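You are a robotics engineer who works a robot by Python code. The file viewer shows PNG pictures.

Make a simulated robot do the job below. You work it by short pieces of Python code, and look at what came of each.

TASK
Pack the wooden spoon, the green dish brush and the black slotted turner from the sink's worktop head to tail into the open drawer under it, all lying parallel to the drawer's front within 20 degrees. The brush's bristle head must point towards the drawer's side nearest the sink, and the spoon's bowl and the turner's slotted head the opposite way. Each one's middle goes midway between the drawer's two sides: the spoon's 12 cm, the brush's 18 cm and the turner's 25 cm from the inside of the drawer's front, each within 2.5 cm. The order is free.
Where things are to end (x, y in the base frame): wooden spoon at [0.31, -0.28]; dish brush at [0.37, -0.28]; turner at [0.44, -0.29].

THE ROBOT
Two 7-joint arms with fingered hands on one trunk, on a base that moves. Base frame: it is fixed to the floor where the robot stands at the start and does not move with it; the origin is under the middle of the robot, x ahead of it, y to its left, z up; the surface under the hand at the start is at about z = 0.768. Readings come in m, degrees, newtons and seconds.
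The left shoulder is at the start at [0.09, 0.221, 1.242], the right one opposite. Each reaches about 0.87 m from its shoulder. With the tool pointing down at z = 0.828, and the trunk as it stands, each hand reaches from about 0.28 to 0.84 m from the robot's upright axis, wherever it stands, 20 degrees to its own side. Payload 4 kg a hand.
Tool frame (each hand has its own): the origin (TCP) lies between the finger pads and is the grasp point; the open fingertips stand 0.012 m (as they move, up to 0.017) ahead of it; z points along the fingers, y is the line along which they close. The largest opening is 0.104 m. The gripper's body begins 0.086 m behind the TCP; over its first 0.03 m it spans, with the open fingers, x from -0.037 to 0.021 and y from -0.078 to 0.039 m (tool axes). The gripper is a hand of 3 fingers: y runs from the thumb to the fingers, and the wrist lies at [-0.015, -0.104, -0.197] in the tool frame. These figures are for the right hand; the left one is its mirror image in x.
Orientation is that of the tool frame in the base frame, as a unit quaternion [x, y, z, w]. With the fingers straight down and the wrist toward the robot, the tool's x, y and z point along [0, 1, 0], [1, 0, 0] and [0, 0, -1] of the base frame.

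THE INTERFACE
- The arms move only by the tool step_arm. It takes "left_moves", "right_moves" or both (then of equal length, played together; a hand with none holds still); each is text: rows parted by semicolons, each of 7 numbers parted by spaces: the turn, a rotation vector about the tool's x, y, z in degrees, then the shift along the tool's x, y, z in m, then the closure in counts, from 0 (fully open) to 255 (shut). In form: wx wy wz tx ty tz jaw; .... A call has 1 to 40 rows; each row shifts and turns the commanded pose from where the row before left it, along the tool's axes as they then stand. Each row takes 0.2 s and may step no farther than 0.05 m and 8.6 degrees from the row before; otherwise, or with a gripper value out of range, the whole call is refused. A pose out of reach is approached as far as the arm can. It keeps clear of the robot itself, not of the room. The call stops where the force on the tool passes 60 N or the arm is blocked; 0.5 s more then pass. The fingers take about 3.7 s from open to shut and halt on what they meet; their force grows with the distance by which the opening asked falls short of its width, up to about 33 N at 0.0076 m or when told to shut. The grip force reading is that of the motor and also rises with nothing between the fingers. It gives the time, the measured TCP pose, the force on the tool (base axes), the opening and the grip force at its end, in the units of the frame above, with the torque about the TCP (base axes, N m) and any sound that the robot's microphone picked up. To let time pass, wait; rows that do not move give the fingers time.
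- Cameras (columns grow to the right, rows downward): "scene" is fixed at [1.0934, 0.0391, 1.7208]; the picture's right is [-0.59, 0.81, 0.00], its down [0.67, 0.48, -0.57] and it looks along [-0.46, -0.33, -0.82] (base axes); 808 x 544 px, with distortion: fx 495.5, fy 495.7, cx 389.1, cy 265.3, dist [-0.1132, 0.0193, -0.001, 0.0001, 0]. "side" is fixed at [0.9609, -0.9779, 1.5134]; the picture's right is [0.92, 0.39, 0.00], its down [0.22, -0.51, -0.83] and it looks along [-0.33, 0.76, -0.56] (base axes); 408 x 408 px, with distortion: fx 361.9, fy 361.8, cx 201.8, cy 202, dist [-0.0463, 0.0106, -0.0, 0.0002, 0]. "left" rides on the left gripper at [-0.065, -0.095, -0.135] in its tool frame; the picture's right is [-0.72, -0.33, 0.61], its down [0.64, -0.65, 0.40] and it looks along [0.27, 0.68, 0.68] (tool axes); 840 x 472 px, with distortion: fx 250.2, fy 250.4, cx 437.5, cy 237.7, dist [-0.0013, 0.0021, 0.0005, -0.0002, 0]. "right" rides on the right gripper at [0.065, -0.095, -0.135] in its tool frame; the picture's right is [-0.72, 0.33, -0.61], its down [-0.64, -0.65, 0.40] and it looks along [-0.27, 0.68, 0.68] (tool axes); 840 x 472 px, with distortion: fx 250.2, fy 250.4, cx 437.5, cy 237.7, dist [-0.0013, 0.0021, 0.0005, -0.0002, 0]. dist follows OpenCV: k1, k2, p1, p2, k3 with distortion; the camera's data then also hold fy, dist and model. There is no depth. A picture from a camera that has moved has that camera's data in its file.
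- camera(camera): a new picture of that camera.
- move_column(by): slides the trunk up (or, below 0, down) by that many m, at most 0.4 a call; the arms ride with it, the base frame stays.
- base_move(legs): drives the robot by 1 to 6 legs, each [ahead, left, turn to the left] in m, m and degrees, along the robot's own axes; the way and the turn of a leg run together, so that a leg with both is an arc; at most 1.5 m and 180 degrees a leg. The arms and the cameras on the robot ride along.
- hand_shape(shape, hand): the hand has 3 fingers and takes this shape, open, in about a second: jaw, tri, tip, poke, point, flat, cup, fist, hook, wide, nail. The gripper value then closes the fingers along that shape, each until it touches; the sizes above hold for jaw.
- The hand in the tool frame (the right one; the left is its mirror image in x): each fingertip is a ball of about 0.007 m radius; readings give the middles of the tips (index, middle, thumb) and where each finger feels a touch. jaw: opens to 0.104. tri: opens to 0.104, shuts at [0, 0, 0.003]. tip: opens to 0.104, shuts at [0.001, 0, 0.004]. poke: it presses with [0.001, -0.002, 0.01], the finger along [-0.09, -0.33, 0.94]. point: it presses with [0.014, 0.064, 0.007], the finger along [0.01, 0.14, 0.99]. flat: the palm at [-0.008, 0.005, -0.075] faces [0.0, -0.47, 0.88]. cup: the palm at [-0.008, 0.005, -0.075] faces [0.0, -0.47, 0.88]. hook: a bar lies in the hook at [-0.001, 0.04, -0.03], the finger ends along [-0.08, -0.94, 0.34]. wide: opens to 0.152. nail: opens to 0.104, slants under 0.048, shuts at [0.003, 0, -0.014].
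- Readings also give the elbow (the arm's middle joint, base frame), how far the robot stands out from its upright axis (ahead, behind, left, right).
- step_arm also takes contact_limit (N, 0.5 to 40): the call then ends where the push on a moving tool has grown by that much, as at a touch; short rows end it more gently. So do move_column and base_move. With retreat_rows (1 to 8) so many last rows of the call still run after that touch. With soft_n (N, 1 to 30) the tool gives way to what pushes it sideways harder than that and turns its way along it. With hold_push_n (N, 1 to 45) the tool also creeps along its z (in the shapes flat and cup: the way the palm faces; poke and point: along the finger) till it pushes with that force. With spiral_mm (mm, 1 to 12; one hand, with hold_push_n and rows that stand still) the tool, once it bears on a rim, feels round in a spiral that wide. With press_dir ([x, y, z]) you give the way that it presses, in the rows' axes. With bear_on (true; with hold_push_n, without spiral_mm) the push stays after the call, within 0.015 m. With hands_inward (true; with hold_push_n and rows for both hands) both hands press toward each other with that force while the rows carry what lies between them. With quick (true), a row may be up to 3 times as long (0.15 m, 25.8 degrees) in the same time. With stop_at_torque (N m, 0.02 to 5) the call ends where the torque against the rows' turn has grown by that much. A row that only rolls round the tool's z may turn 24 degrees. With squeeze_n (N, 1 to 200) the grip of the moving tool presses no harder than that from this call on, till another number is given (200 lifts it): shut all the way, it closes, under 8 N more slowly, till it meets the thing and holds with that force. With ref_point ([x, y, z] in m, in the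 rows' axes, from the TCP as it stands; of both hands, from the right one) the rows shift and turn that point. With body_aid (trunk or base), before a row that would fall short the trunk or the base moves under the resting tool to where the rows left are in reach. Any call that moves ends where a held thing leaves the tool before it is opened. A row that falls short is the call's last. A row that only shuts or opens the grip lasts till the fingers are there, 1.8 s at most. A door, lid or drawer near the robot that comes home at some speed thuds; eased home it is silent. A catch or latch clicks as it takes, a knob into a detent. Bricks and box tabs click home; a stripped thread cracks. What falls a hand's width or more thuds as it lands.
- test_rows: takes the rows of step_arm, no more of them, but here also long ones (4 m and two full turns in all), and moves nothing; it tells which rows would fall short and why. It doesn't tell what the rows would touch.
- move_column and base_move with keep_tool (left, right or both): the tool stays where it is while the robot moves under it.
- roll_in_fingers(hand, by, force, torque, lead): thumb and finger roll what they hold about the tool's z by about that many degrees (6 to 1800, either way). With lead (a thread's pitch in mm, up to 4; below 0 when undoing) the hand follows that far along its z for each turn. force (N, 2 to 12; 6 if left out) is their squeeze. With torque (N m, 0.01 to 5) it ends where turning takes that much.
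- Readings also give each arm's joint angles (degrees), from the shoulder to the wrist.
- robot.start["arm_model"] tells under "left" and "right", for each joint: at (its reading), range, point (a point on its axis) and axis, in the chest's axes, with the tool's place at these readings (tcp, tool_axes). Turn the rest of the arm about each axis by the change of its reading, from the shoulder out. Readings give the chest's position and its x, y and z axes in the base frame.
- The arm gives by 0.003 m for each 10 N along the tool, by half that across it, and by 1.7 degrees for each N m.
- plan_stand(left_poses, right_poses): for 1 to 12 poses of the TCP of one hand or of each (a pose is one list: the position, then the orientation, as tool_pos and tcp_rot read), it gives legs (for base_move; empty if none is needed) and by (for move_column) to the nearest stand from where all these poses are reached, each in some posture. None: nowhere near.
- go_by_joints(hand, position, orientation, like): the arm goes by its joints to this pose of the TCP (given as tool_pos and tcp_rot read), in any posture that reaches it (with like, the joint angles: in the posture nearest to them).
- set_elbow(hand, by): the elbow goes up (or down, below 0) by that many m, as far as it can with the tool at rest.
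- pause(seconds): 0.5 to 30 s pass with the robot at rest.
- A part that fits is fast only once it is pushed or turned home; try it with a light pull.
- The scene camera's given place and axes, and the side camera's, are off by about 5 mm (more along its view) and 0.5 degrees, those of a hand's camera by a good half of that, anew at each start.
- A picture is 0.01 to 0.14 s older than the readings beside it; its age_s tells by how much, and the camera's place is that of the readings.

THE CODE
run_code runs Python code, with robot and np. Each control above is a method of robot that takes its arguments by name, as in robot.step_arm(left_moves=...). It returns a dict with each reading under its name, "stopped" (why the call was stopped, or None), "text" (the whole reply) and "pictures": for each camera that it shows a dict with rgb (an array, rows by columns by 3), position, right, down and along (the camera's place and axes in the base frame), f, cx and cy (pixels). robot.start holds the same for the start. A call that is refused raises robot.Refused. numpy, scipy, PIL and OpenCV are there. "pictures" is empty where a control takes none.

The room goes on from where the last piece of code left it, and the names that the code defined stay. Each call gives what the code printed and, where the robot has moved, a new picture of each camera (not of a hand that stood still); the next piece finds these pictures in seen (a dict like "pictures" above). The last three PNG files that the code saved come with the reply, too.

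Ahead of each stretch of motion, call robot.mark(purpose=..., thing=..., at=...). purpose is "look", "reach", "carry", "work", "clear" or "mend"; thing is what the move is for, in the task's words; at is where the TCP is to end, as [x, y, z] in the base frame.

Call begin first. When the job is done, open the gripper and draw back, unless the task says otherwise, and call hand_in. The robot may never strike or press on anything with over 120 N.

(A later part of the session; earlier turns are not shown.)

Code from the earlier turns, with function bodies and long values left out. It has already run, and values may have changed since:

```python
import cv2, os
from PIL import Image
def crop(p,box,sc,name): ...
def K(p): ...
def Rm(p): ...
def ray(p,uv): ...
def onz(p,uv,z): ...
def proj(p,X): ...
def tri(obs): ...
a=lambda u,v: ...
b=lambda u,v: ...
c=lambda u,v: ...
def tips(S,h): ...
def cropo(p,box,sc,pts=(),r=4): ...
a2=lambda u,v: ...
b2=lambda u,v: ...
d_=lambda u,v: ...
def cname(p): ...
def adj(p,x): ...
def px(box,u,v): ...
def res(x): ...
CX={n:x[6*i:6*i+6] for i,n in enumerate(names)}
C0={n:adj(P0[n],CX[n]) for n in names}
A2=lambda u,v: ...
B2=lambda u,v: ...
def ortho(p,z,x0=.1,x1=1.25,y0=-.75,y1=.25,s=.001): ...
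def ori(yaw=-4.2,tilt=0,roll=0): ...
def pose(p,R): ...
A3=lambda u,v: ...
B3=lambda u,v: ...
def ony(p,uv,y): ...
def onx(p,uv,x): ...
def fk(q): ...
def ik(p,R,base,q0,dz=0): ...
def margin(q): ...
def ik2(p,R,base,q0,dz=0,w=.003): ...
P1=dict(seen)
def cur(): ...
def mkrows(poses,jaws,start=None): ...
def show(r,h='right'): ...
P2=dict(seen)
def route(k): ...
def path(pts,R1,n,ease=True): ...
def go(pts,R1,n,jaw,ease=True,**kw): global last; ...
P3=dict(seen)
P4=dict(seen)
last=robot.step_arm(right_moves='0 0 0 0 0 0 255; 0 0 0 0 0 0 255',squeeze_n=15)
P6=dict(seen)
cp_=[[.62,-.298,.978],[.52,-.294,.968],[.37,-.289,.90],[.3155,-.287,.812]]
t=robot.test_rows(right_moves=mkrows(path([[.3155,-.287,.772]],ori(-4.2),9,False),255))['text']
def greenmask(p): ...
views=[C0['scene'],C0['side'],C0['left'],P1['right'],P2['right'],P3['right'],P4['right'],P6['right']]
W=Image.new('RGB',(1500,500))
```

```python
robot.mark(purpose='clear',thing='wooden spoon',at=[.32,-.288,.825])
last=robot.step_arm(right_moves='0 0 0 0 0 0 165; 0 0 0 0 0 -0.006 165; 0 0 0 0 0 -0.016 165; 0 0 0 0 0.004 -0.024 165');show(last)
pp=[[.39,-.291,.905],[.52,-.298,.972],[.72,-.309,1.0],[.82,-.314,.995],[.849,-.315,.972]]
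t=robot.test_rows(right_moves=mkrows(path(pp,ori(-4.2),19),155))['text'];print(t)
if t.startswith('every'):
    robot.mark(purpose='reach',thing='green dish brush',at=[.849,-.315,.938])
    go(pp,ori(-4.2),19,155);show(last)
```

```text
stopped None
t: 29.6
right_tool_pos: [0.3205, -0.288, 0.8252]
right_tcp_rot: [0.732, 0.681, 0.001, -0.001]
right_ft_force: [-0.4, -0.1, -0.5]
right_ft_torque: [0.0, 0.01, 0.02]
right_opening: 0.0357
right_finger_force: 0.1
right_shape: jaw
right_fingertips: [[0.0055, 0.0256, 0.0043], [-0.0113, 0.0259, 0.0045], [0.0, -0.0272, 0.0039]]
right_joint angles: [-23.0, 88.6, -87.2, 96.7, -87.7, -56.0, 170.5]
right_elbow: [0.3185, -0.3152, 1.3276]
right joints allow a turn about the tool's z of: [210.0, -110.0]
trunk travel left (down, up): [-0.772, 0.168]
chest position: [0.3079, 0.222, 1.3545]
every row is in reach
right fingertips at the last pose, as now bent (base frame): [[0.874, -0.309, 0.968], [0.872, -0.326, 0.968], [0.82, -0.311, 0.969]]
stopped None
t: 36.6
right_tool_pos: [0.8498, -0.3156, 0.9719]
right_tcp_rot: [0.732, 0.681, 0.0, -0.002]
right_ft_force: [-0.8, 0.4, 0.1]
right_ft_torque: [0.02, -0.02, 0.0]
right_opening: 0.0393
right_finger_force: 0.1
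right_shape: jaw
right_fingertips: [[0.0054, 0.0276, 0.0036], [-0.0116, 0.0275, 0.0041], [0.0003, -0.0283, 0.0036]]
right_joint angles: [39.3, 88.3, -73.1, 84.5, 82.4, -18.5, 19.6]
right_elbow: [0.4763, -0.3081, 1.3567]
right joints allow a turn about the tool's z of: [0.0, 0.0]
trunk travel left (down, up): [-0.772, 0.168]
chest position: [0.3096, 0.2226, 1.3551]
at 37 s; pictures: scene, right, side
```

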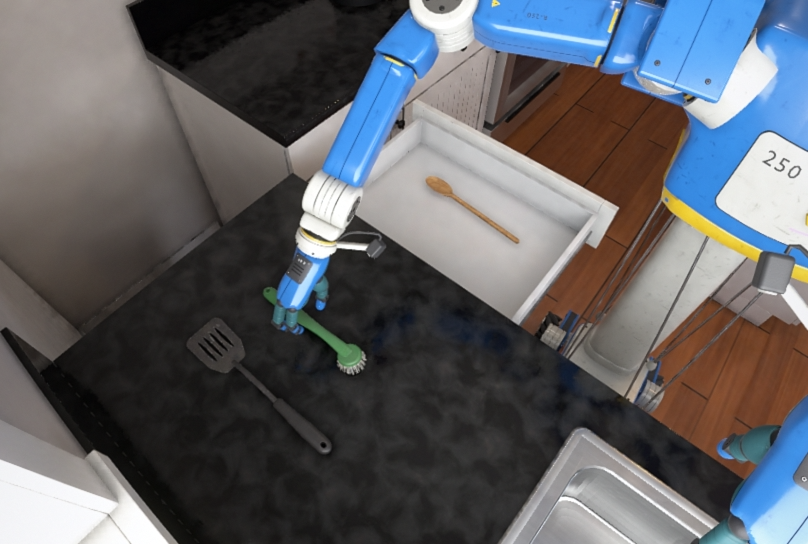

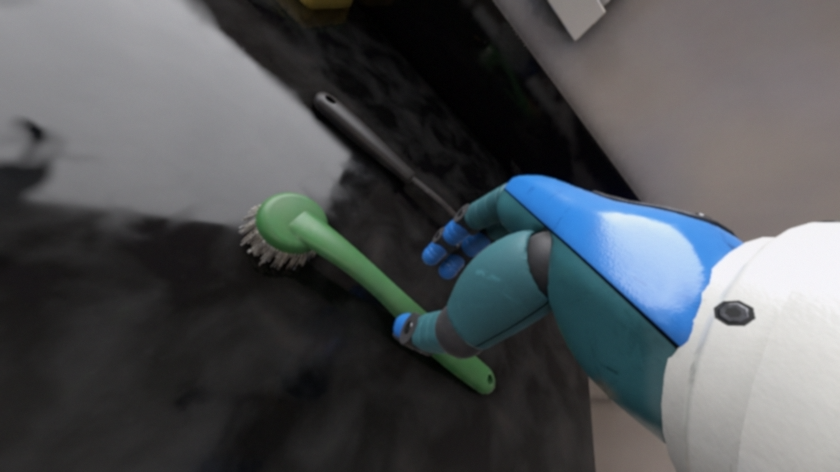

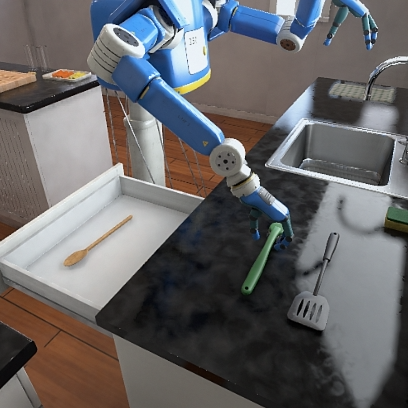

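```python
P9=dict(seen)
ortho(adj(P9['scene'],CX['scene']),.776,.12,.62,-.6,.05,.0006).save('b.png')
views=[C0['scene'],C0['side'],P1['right'],P2['right'],P9['right']]
W=Image.new('RGB',(1500,500))
for i,y in enumerate((-.28,-.30,-.315)):
    xs=np.arange(.82,.87,.0001);zs=np.arange(.96,.91,-.0001);X,Z=np.meshgrid(xs,zs);acc=np.zeros(X.shape)
    for p in views+([P4['right']] if y>-.31 else []):
        uv=proj(p,np.c_[X.ravel(),np.full(X.size,y),Z.ravel()]).reshape(*X.shape,2).astype(np.float32)
        m=cv2.remap(greenmask(p).astype(np.float32),uv[...,0],uv[...,1],cv2.INTER_LINEAR);acc+=m>.4*m.max()
    W.paste(Image.fromarray(((acc/acc.max())**3*255).astype(np.uint8)),(500*i,0))
    m=acc>=acc.max();print(y,acc.max(),X[m].mean(),Z[m].mean(),np.ptp(X[m]),np.ptp(Z[m]))
W.save('a.png')
Cs=adj(P9['scene'],CX['scene']);e1,e2=onz(Cs,(426,178),.778),onz(Cs,(519,242),.776);print(e1,e2,(e1+e2)/2)
```

```text
-0.28 6.0 0.8489680798674812 0.9416211935353918 0.017399999999998084 0.0217999999999976
-0.3 6.0 0.8472758029978555 0.9380781290674752 0.01779999999999804 0.022299999999997544
-0.315 5.0 0.8461756842226281 0.9358881152253937 0.01869999999999794 0.03479999999999617
[ 0.2924 -0.4305  0.778 ] [ 0.334  -0.1331  0.776 ] [ 0.3132 -0.2818  0.777 ]
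at 37 s; pictures: b.png, a.png
```

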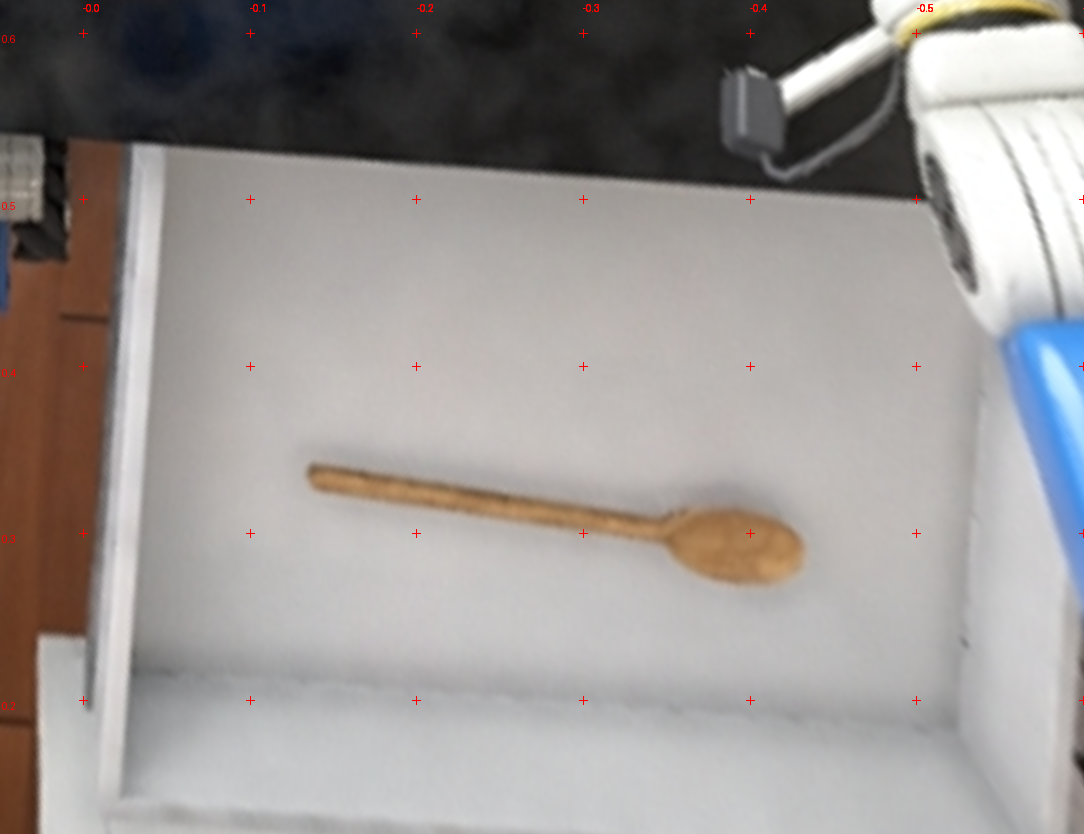

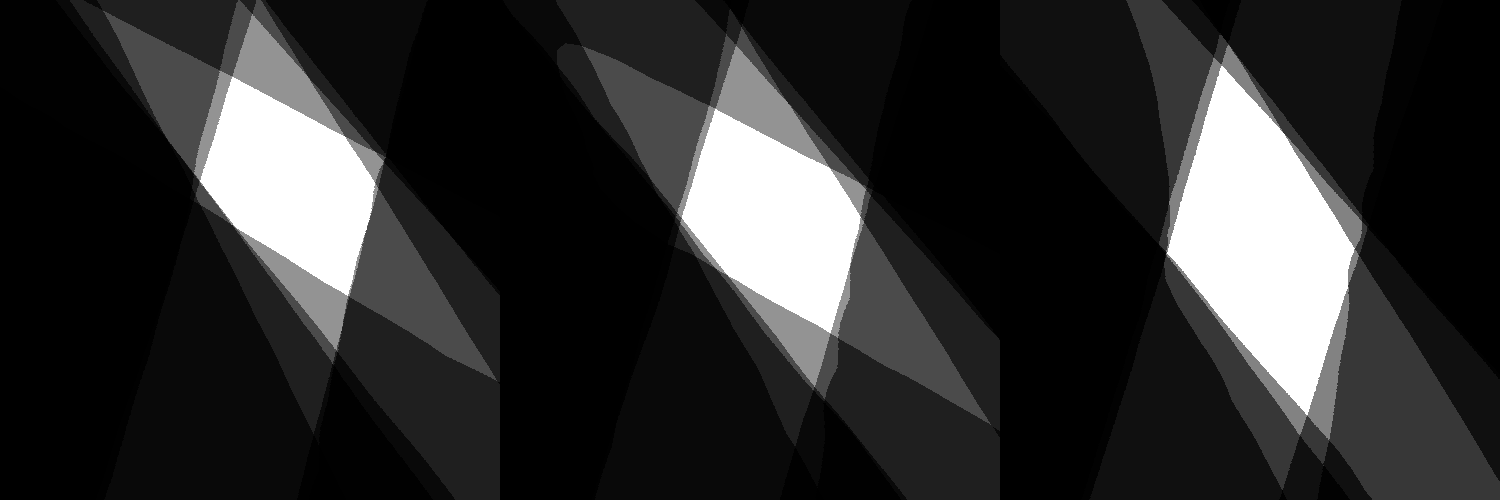

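```python
go([[.8485,-.314,.937]],ori(-4.2),5,155);show(last)
P10=last['pictures']
last=robot.step_arm(right_moves='0 0 0 0 0 0 255; 0 0 0 0 0 0 255',squeeze_n=15);show(last);print(tips(last,'right'))
```

```text
stopped None
t: 38.0
right_tool_pos: [0.8474, -0.3119, 0.9375]
right_tcp_rot: [0.732, 0.681, 0.0, 0.001]
right_ft_force: [0.1, -1.1, -0.6]
right_ft_torque: [0.0, -0.05, 0.02]
right_opening: 0.0393
right_finger_force: 0.0
right_shape: jaw
right_fingertips: [[0.0054, 0.0276, 0.0036], [-0.0116, 0.0275, 0.0041], [0.0003, -0.0283, 0.0036]]
right_joint angles: [36.8, 84.2, -73.4, 81.5, 76.0, -15.6, 24.3]
right_elbow: [0.4835, -0.3057, 1.3366]
right joints allow a turn about the tool's z of: [0.0, 0.0]
trunk travel left (down, up): [-0.772, 0.168]
chest position: [0.3095, 0.2226, 1.3551]
stopped None
t: 39.9
right_tool_pos: [0.8471, -0.3122, 0.9372]
right_tcp_rot: [0.732, 0.681, -0.001, 0.002]
right_ft_force: [-0.1, -1.0, -0.6]
right_mean force: [0.17, 0.24, 0.1]
right_ft_torque: [-0.05, 0.01, 0.0]
right_opening: 0.013
right_finger_force: 15.0
right_shape: jaw
right_fingertips: [[0.0058, 0.0114, 0.0045], [-0.0113, 0.0145, 0.0036], [0.0004, -0.0134, 0.0031]]
right_touch: [[0.0051, 0.0083, 0.0008], [-0.0101, 0.0087, 0.0039], [-0.0004, -0.0094, 0.0025]]
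right_joint angles: [36.7, 84.2, -73.4, 81.5, 75.9, -15.6, 24.4]
right_elbow: [0.4836, -0.3045, 1.3329]
right joints allow a turn about the tool's z of: [0.0, 0.0]
trunk travel left (down, up): [-0.772, 0.168]
chest position: [0.3094, 0.2226, 1.3551]
[[ 0.8589 -0.3073  0.9327]
 [ 0.8608 -0.3245  0.9337]
 [ 0.8338 -0.3108  0.9341]]
at 40 s; pictures: scene, right, side
```

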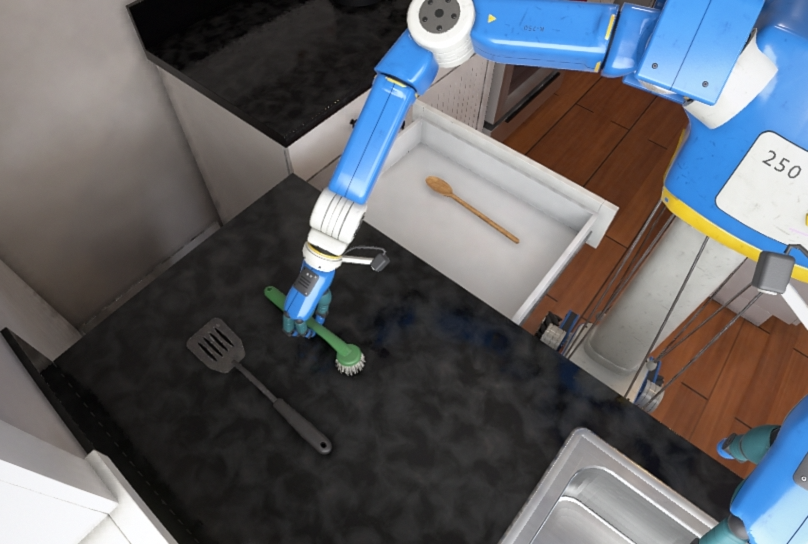

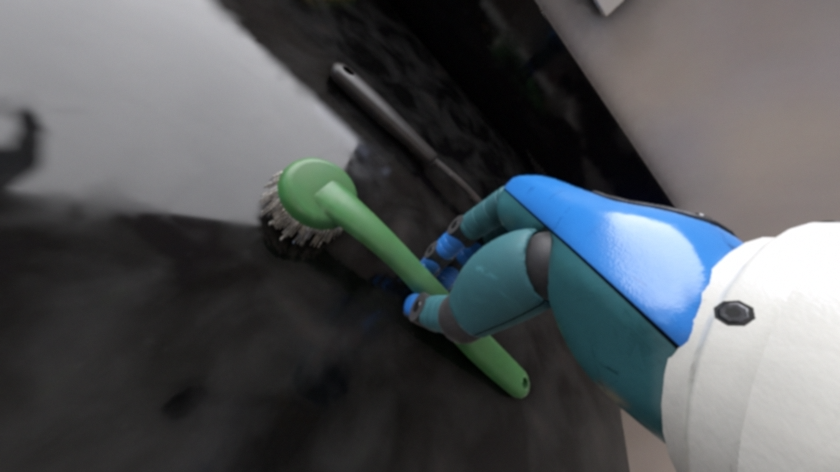

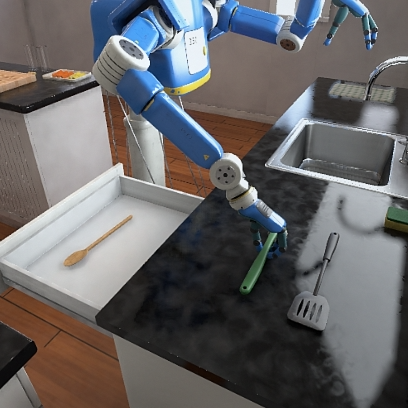

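```python
P11=dict(seen)
robot.mark(purpose='carry',thing='green dish brush',at=[.375,-.275,.796])
go([[.846,-.312,.962],[.825,-.311,.995]],ori(-4.2),6,255);show(last)
cp_=[[.62,-.296,1.0],[.53,-.289,.985],[.42,-.28,.915],[.376,-.275,.832]]
print(robot.test_rows(right_moves=mkrows(path(cp_,ori(-3.0),20)+[([.376,-.275,.79],ori(-3))],255))['text'])
```

```text
stopped None
t: 41.6
right_tool_pos: [0.825, -0.313, 0.9942]
right_tcp_rot: [0.732, 0.681, 0.0, -0.002]
right_ft_force: [0.3, -0.4, -1.0]
right_ft_torque: [0.03, -0.02, 0.0]
right_opening: 0.0045
right_finger_force: 15.2
right_shape: jaw
right_fingertips: [[0.0043, 0.0052, 0.0025], [-0.0107, 0.0051, 0.0015], [-0.0001, -0.0035, 0.0001]]
right_touch: [[0.0051, 0.0113, -0.0169], -, -]
right_joint angles: [39.3, 94.4, -74.2, 92.0, 79.1, -17.7, 25.1]
right_elbow: [0.4554, -0.3109, 1.3851]
right joints allow a turn about the tool's z of: [0.0, 0.0]
trunk travel left (down, up): [-0.772, 0.168]
chest position: [0.3093, 0.2226, 1.355]
every row is in reach
right fingertips at the last pose, as now bent (base frame): [[0.381, -0.269, 0.786], [0.381, -0.285, 0.787], [0.372, -0.273, 0.789]]
at 42 s; pictures: scene, right, side
```

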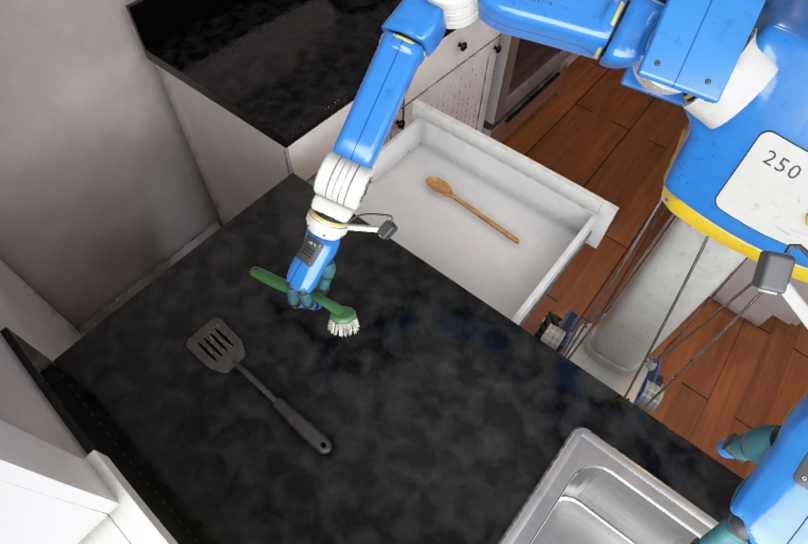

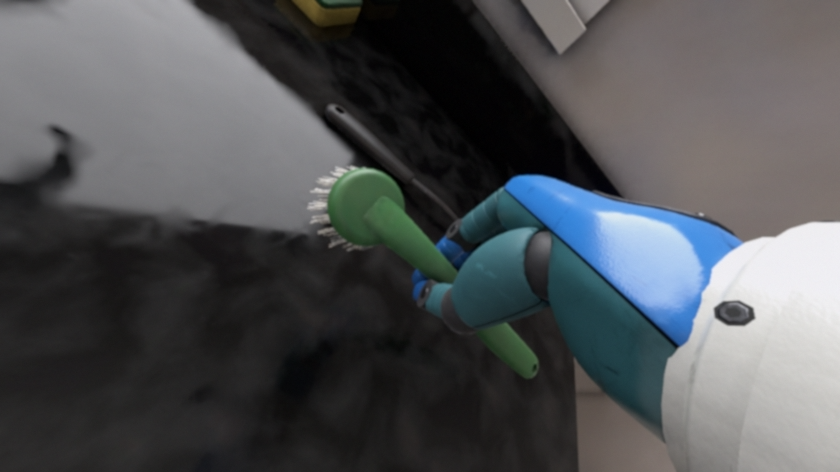

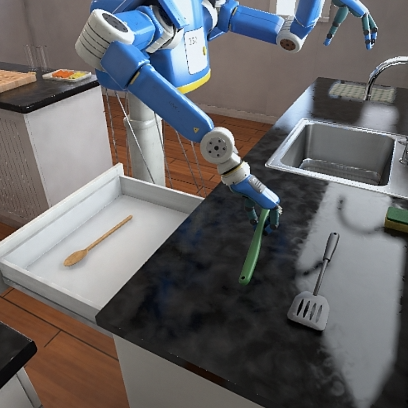

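```python
P12=dict(seen)
Q={c:robot.camera(camera=c) for c in ('scene','side','right')}
print(Q['right']['text'])
Q={c:Q[c]['pictures'][c] for c in Q}
print(np.abs(Q['right']['rgb'].astype(float)-P12['right']['rgb'])[150:390,300:550].mean())
cropo(Q['scene'],(240,240,380,350),8).save('a.png')
cropo(Q['side'],(215,180,315,295),8).save('b.png')
cropo(Q['right'],(295,150,555,390),4).save('c.png')
```

```text
taken
2.2522611111111113
at 42 s; pictures: a.png, b.png, c.png
```

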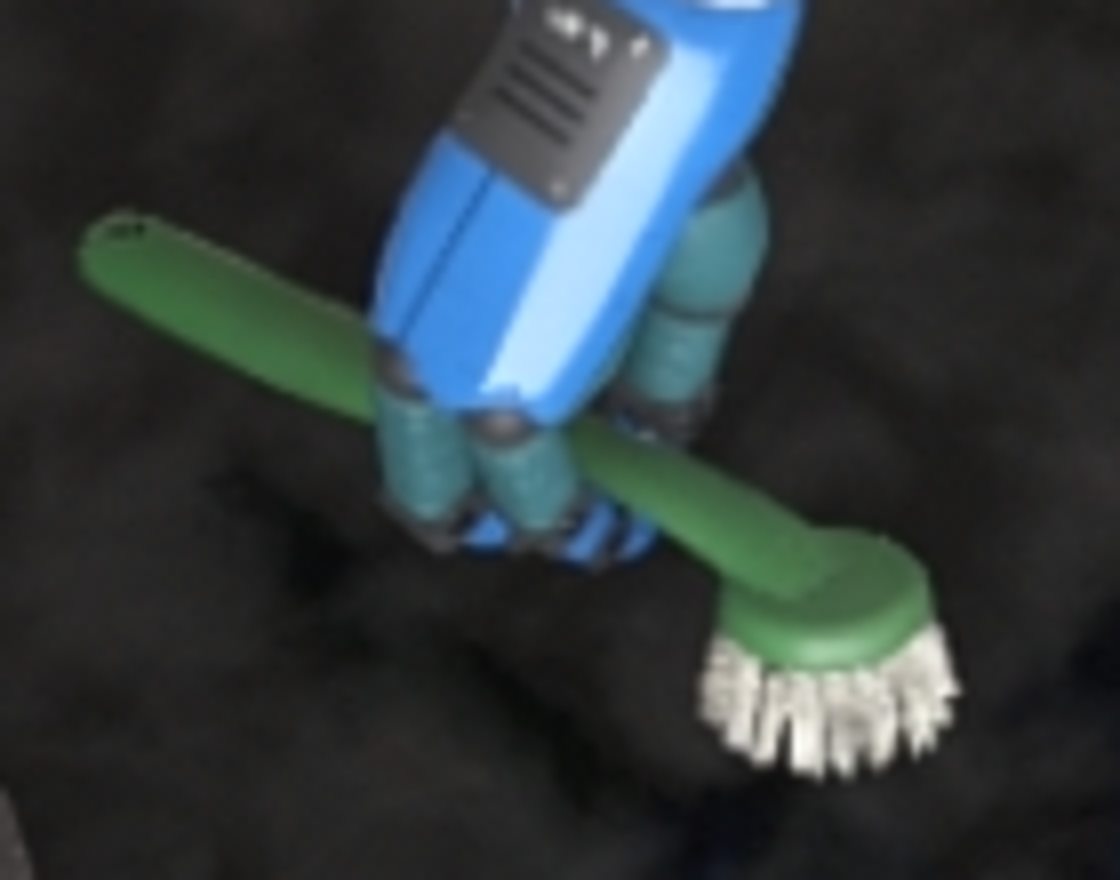

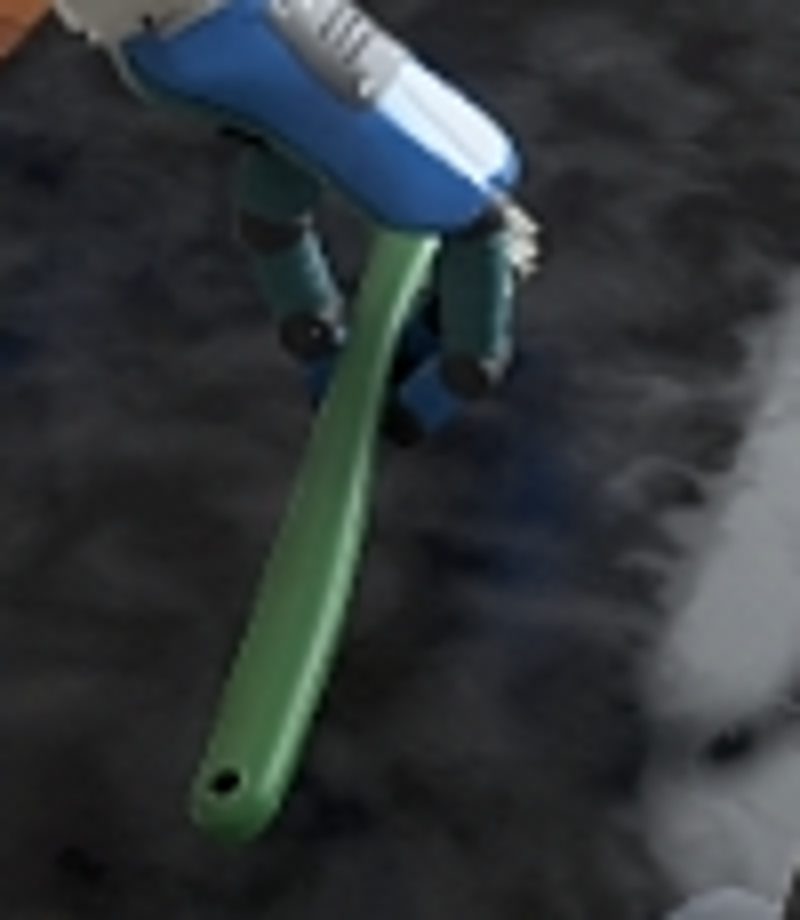

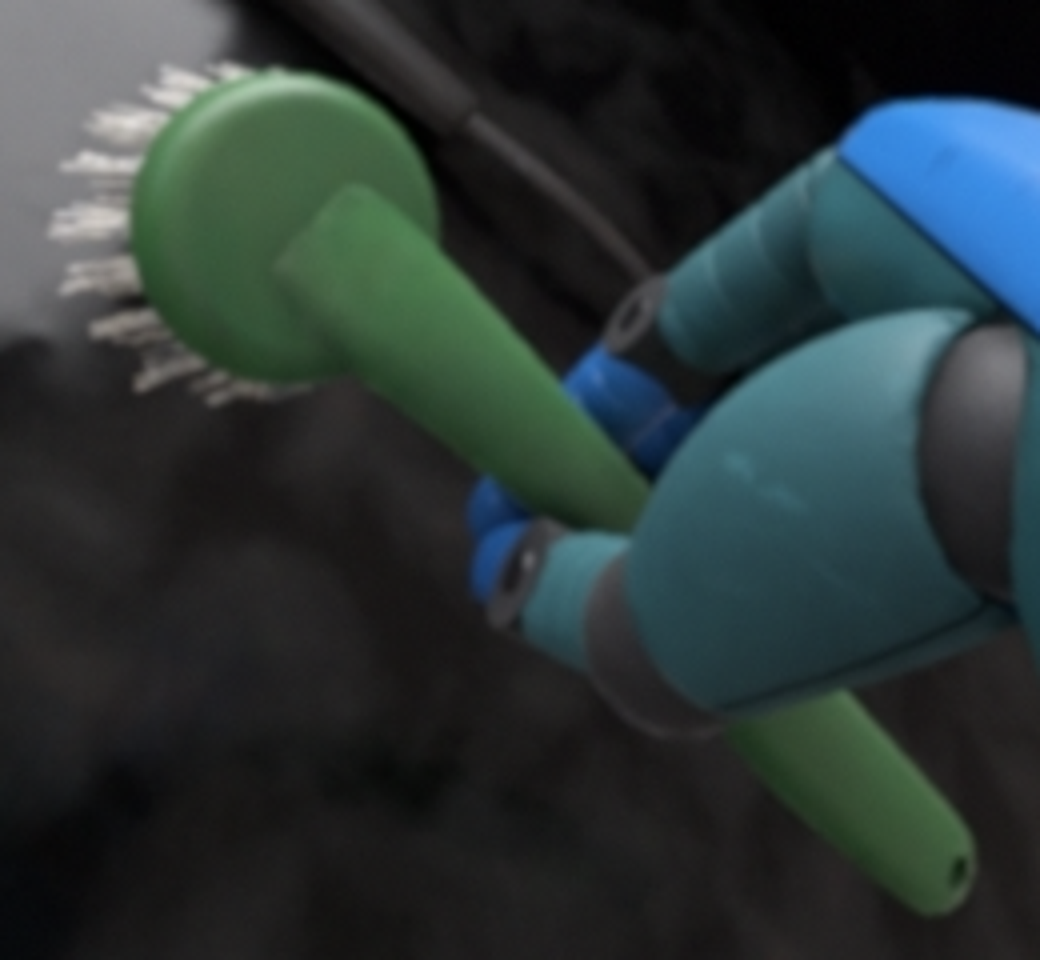

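```python
def cpx(p,box,sc,u,v): return (p,(box[0]+(u+.5)/sc-.5,box[1]+(v+.5)/sc-.5))
Cs=adj(Q['scene'],CX['scene']);Cd=adj(Q['side'],CX['side']);Cr=Q['right']
hole,e=tri([cpx(Cs,(240,240),8,127,231),cpx(Cd,(215,180),8,226,780),cpx(Cr,(295,150),4,958,872)]);print(hole,e)
head,e=tri([cpx(Cs,(240,240),8,824,582),cpx(Cr,(295,150),4,295,225)]);print(head,e)
d=head-hole;print('yaw',-np.degrees(np.arctan2(d[0],d[1])),'pitch',np.degrees(np.arcsin(d[2]/np.linalg.norm(d))),np.linalg.norm(d))
mid=(head+hole)/2+d/np.linalg.norm(d)*.008;print(mid,mid-cur()[0])
for yaw in (-4,-8,-11,-14):
    cp_=[[.62,-.296,.985],[.53,-.289,.972],[.42,-.28,.905],[.368,-.275,.815]]
    print(yaw,robot.test_rows(right_moves=mkrows(path(cp_,ori(yaw),34)+[([.368,-.275,.775],ori(yaw))],255))['text'])
```

```text
[ 0.8325 -0.4567  0.9747] [1.5, 0.6, 1.5]
[ 0.8265 -0.2476  1.024 ] [3.2, 3.2]
yaw 1.6554640878718783 pitch 13.269756048141474 0.21483746276203794
[ 0.8293 -0.3444  1.0012] [ 0.0043 -0.0314  0.007 ]
-4 every row is in reach
right fingertips at the last pose, as now bent (base frame): [[0.373, -0.269, 0.771], [0.373, -0.285, 0.772], [0.365, -0.273, 0.774]]
-8 every row is in reach
right fingertips at the last pose, as now bent (base frame): [[0.373, -0.269, 0.771], [0.372, -0.285, 0.772], [0.365, -0.273, 0.774]]
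-11 every row is in reach
right fingertips at the last pose, as now bent (base frame): [[0.374, -0.27, 0.771], [0.371, -0.285, 0.772], [0.365, -0.273, 0.774]]
-14 every row is in reach
right fingertips at the last pose, as now bent (base frame): [[0.374, -0.27, 0.771], [0.371, -0.285, 0.772], [0.365, -0.273, 0.774]]
at 42 s; pictures: scene, side
```

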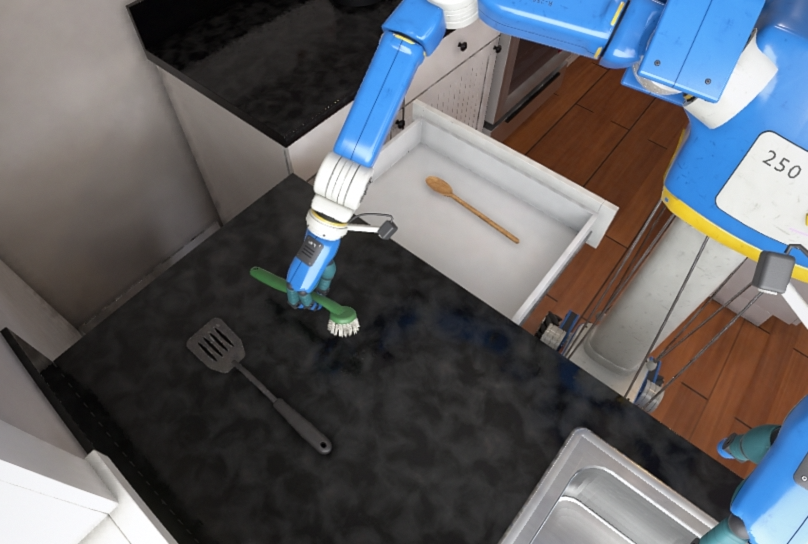

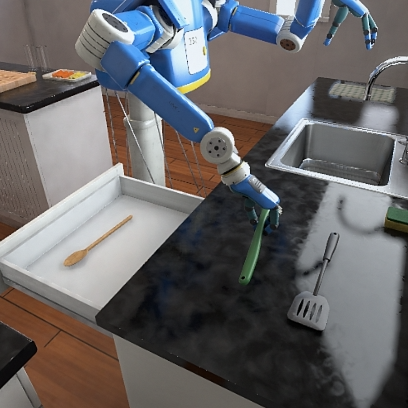

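```python
last=robot.pause(seconds=0.8);show(last)
Q2=robot.camera(camera='right')['pictures']['right']
print(np.abs(Q['right']['rgb'].astype(float)-Q2['rgb'])[150:390,300:550].mean())
```

```text
stopped None
t: 42.4
right_tool_pos: [0.8252, -0.3131, 0.994]
right_tcp_rot: [0.732, 0.681, 0.0, -0.002]
right_ft_force: [-0.1, -0.6, -0.7]
right_mean force: [0.0, 0.02, -0.46]
right_ft_torque: [0.02, -0.03, 0.01]
right_opening: 0.0036
right_finger_force: 15.0
right_shape: jaw
right_fingertips: [[0.0043, 0.0052, 0.0025], [-0.011, 0.0052, 0.0018], [-0.0004, -0.0027, 0.0015]]
right_touch: [[0.0051, 0.0097, -0.0174], -, -]
right_joint angles: [39.3, 94.4, -74.2, 92.0, 79.2, -17.7, 25.0]
right_elbow: [0.4541, -0.3087, 1.3831]
trunk travel left (down, up): [-0.772, 0.168]
chest position: [0.3094, 0.2225, 1.355]
4.737316666666667
at 42 s; pictures: scene, side
```

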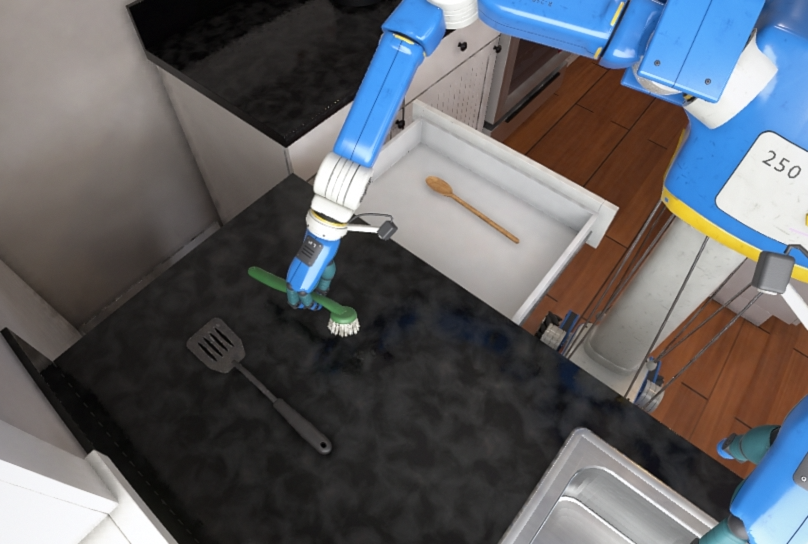

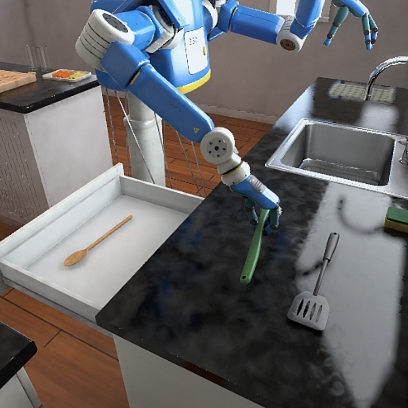

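```python
robot.mark(purpose='carry',thing='green dish brush',at=[.370,-.252,.78])
cp_=[[.62,-.292,.985],[.53,-.279,.965],[.42,-.261,.895],[.370,-.252,.828]]
t=robot.test_rows(right_moves=mkrows(path(cp_,ori(-11),32)+[([.37,-.252,.775],ori(-11))],255))['text'];print(t)
if t.startswith('every'):
    go(cp_,ori(-11),32,255);show(last)
```

```text
every row is in reach
right fingertips at the last pose, as now bent (base frame): [[0.376, -0.246, 0.771], [0.373, -0.262, 0.772], [0.367, -0.25, 0.773]]
stopped None
t: 49.7
right_tool_pos: [0.3694, -0.249, 0.8263]
right_tcp_rot: [0.771, 0.637, -0.001, 0.003]
right_ft_force: [-1.4, -0.3, -1.0]
right_ft_torque: [0.04, 0.0, 0.0]
right_opening: 0.0037
right_finger_force: 15.2
right_shape: jaw
right_fingertips: [[0.0043, 0.0052, 0.0025], [-0.011, 0.0055, 0.0015], [-0.0004, -0.0027, 0.0015]]
right_touch: [[0.0051, 0.0098, -0.0171], -, -]
right_joint angles: [-9.5, 89.4, -97.3, 108.1, -71.1, -57.5, 160.4]
right_elbow: [0.3472, -0.3163, 1.3259]
right joints allow a turn about the tool's z of: [180.0, -110.0]
trunk travel left (down, up): [-0.772, 0.168]
chest position: [0.3075, 0.2226, 1.3557]
at 50 s; pictures: scene, right, side
```

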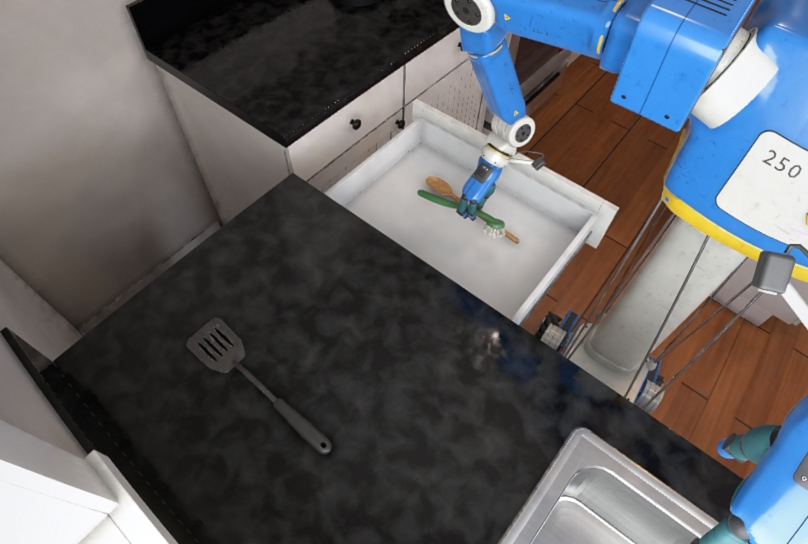

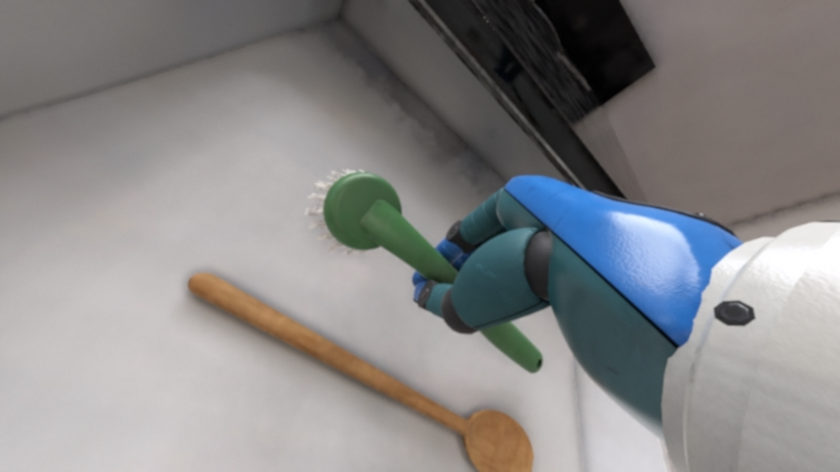

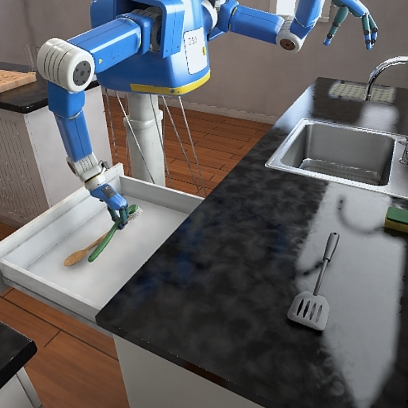

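```python
P13=dict(seen)
Cs=adj(P13['scene'],CX['scene']);Cd=adj(P13['side'],CX['side']);Cr=P13['right']
hole,e=tri([(Cs,(422,191.5)),(Cd,(91,257)),(Cr,(539,363))]);print(hole,e)
head,e=tri([(Cs,(496,223)),(Cr,(363,209))]);print(head,e)
d=head-hole;print('yaw',-np.degrees(np.arctan2(d[0],d[1])),'pitch',np.degrees(np.arcsin(d[2]/np.linalg.norm(d))),np.linalg.norm(d))
mid=(head+hole)/2+d/np.linalg.norm(d)*.008;print(mid,mid-cur()[0])
cropo(Cs,(405,165,530,255),8,[hole,head]).save('a.png')
cropo(Cd,(55,185,155,275),8,[hole,head]).save('b.png')
```

```text
[ 0.366  -0.3953  0.8112] [1.0, 3.4, 2.6]
[ 0.3773 -0.1849  0.8509] [2.6, 2.6]
yaw -3.0569423781398415 pitch 10.668741602317064 0.2143976587089343
[ 0.3721 -0.2822  0.8325] [ 0.0027 -0.0332  0.0062]
at 50 s; pictures: a.png, b.png
```

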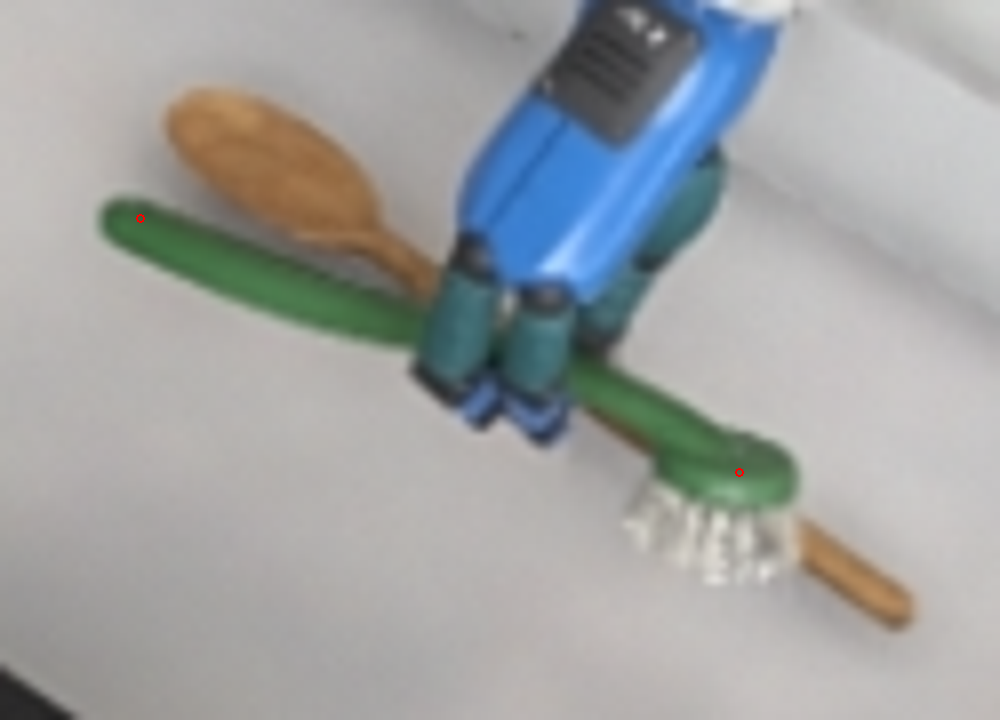

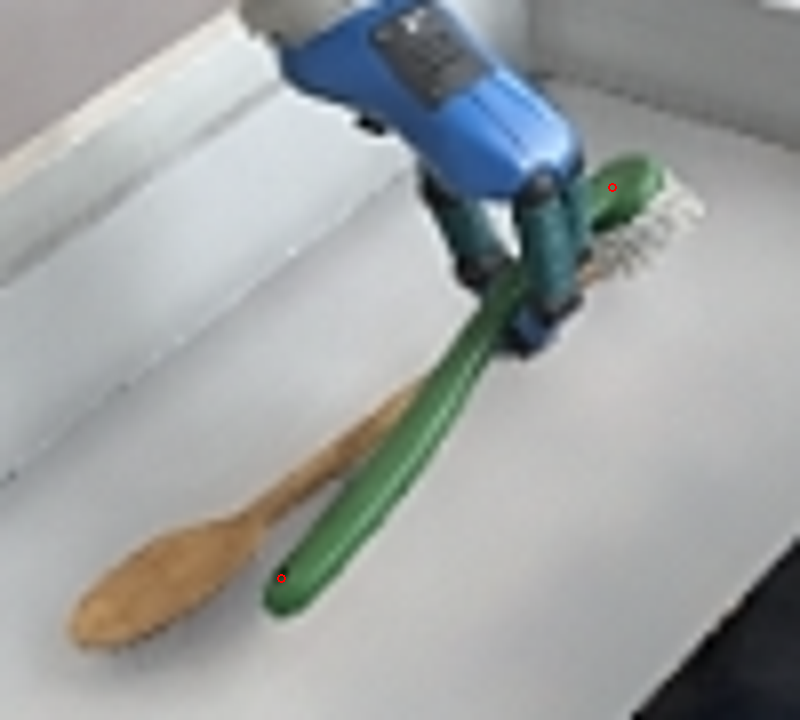

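```python
go([[.3705,-.250,.7815]],ori(-11),9,255,ease=False,contact_limit=3);show(last);print(tips(last,'right'))
```

```text
stopped None
t: 51.9
right_tool_pos: [0.3713, -0.2499, 0.7813]
right_tcp_rot: [0.771, 0.637, -0.001, 0.002]
right_ft_force: [0.9, 0.9, -0.2]
right_ft_torque: [0.0, 0.06, -0.02]
right_opening: 0.0036
right_finger_force: 14.8
right_shape: jaw
right_fingertips: [[0.0043, 0.0052, 0.0025], [-0.011, 0.0055, 0.0015], [-0.0002, -0.003, 0.0003]]
right_touch: [[0.0052, 0.0101, -0.0194], -, -]
right_joint angles: [-7.7, 81.7, -98.2, 98.9, -70.2, -56.6, 162.1]
right_elbow: [0.3431, -0.3099, 1.2821]
right joints allow a turn about the tool's z of: [200.0, -130.0]
trunk travel left (down, up): [-0.772, 0.168]
chest position: [0.3076, 0.2228, 1.3561]
[[ 0.3772 -0.2467  0.7788]
 [ 0.3746 -0.2617  0.7799]
 [ 0.3683 -0.2495  0.781 ]]
at 52 s; pictures: scene, right, side
```

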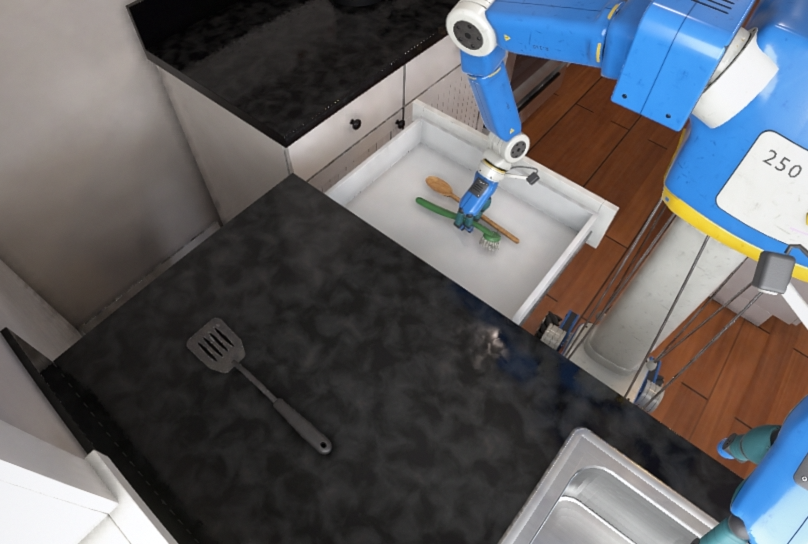

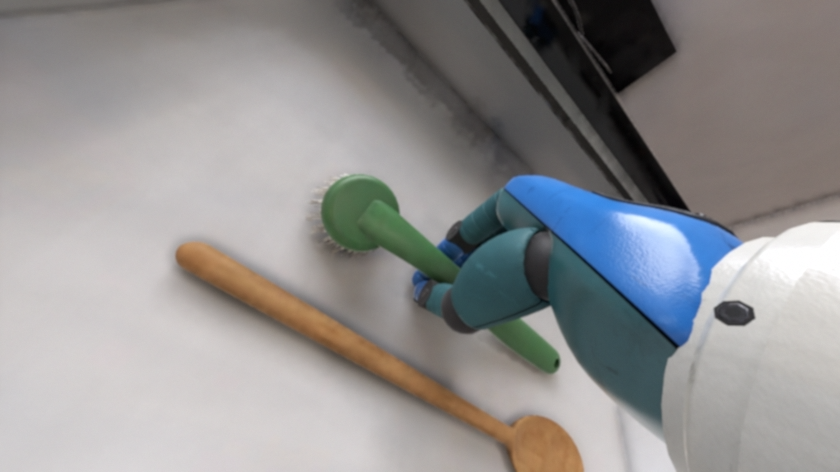

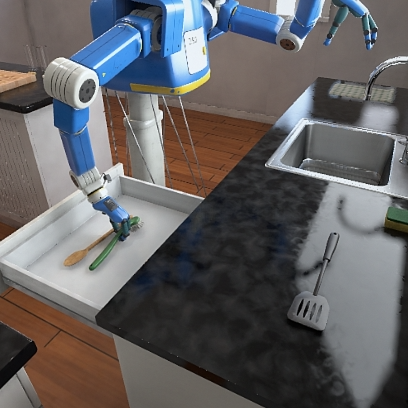

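```python
robot.mark(purpose='clear',thing='green dish brush',at=[.38,-.251,.84])
last=robot.step_arm(right_moves='0 0 0 0 0 0 225; 0 0 0 0 0.002 0 200; 0 0 0 0 0.002 0 175; 0 0 0 0 0.002 0 150; 0 0 0 0 0 0 150');show(last);print(tips(last,'right'))
```

```text
stopped None
t: 53.9
right_tool_pos: [0.3748, -0.2534, 0.7815]
right_tcp_rot: [0.771, 0.637, -0.001, 0.003]
right_ft_force: [0.2, -0.5, 0.7]
right_ft_torque: [-0.02, 0.0, 0.0]
right_opening: 0.0427
right_finger_force: 0.0
right_shape: jaw
right_fingertips: [[0.0061, 0.0275, 0.0032], [-0.0113, 0.0279, 0.003], [0.0002, -0.0291, 0.0033]]
right_joint angles: [-7.2, 82.0, -97.9, 98.9, -70.0, -55.9, 162.2]
right_elbow: [0.3492, -0.3113, 1.2865]
right joints allow a turn about the tool's z of: [200.0, -130.0]
trunk travel left (down, up): [-0.772, 0.168]
chest position: [0.3075, 0.2228, 1.356]
[[ 0.403  -0.2526  0.7784]
 [ 0.4001 -0.2698  0.7787]
 [ 0.3463 -0.2477  0.7781]]
at 54 s; pictures: scene, right, side
```

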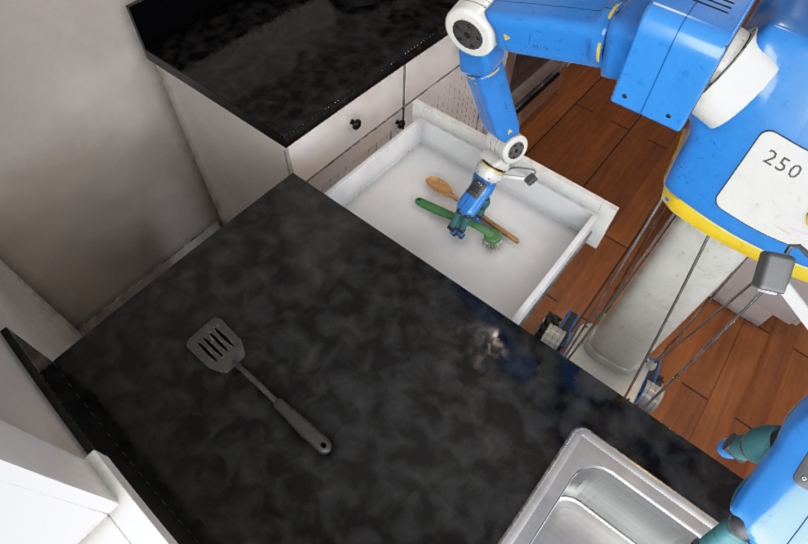

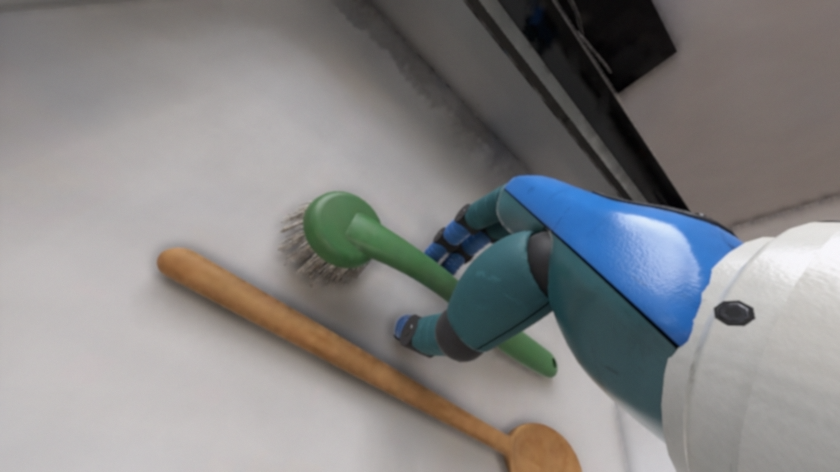

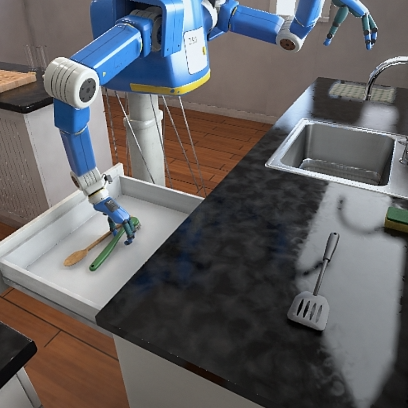

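```python
pp=[[.378,-.254,.825],[.43,-.257,.91],[.54,-.262,.97],[.75,-.27,.99],[.93,-.274,.985],[.986,-.275,.958]]
rows=path([[.378,-.254,.83]],ori(-11),3,False)
p_save=last
class _L(dict): pass
fake={'right_tool_pos':rows[-1][0],'right_tcp_rot':rows[-1][1].as_quat()}
last=fake;rows2=path(pp[1:],ori(-4.2),21);last=p_save
t=robot.test_rows(right_moves=mkrows(rows+rows2+[([.986,-.275,.92],ori())],150))['text'];print(t)
if t.startswith('every'):
    go([[.378,-.254,.83]],ori(-11),3,150,ease=False)
    robot.mark(purpose='reach',thing='black slotted turner',at=[.986,-.275,.927])
    go(pp[1:],ori(-4.2),21,160);show(last)
```

```text
every row is in reach
right fingertips at the last pose, as now bent (base frame): [[1.016, -0.274, 0.916], [1.015, -0.291, 0.917], [0.959, -0.275, 0.917]]
stopped None
t: 60.2
right_tool_pos: [0.9842, -0.2726, 0.9577]
right_tcp_rot: [0.732, 0.682, -0.002, 0.001]
right_ft_force: [0.4, -0.3, 0.0]
right_ft_torque: [-0.01, 0.05, 0.05]
right_opening: 0.0401
right_finger_force: 0.0
right_shape: jaw
right_fingertips: [[0.0056, 0.0264, 0.0047], [-0.0109, 0.026, 0.0028], [-0.0004, -0.0263, 0.0027]]
right_joint angles: [49.8, 63.4, -68.4, 54.6, 86.8, -29.7, 6.2]
right_elbow: [0.5825, -0.2439, 1.2819]
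right joints allow a turn about the tool's z of: [0.0, 0.0]
trunk travel left (down, up): [-0.772, 0.168]
chest position: [0.3089, 0.2233, 1.3559]
at 60 s; pictures: scene, right, side
```

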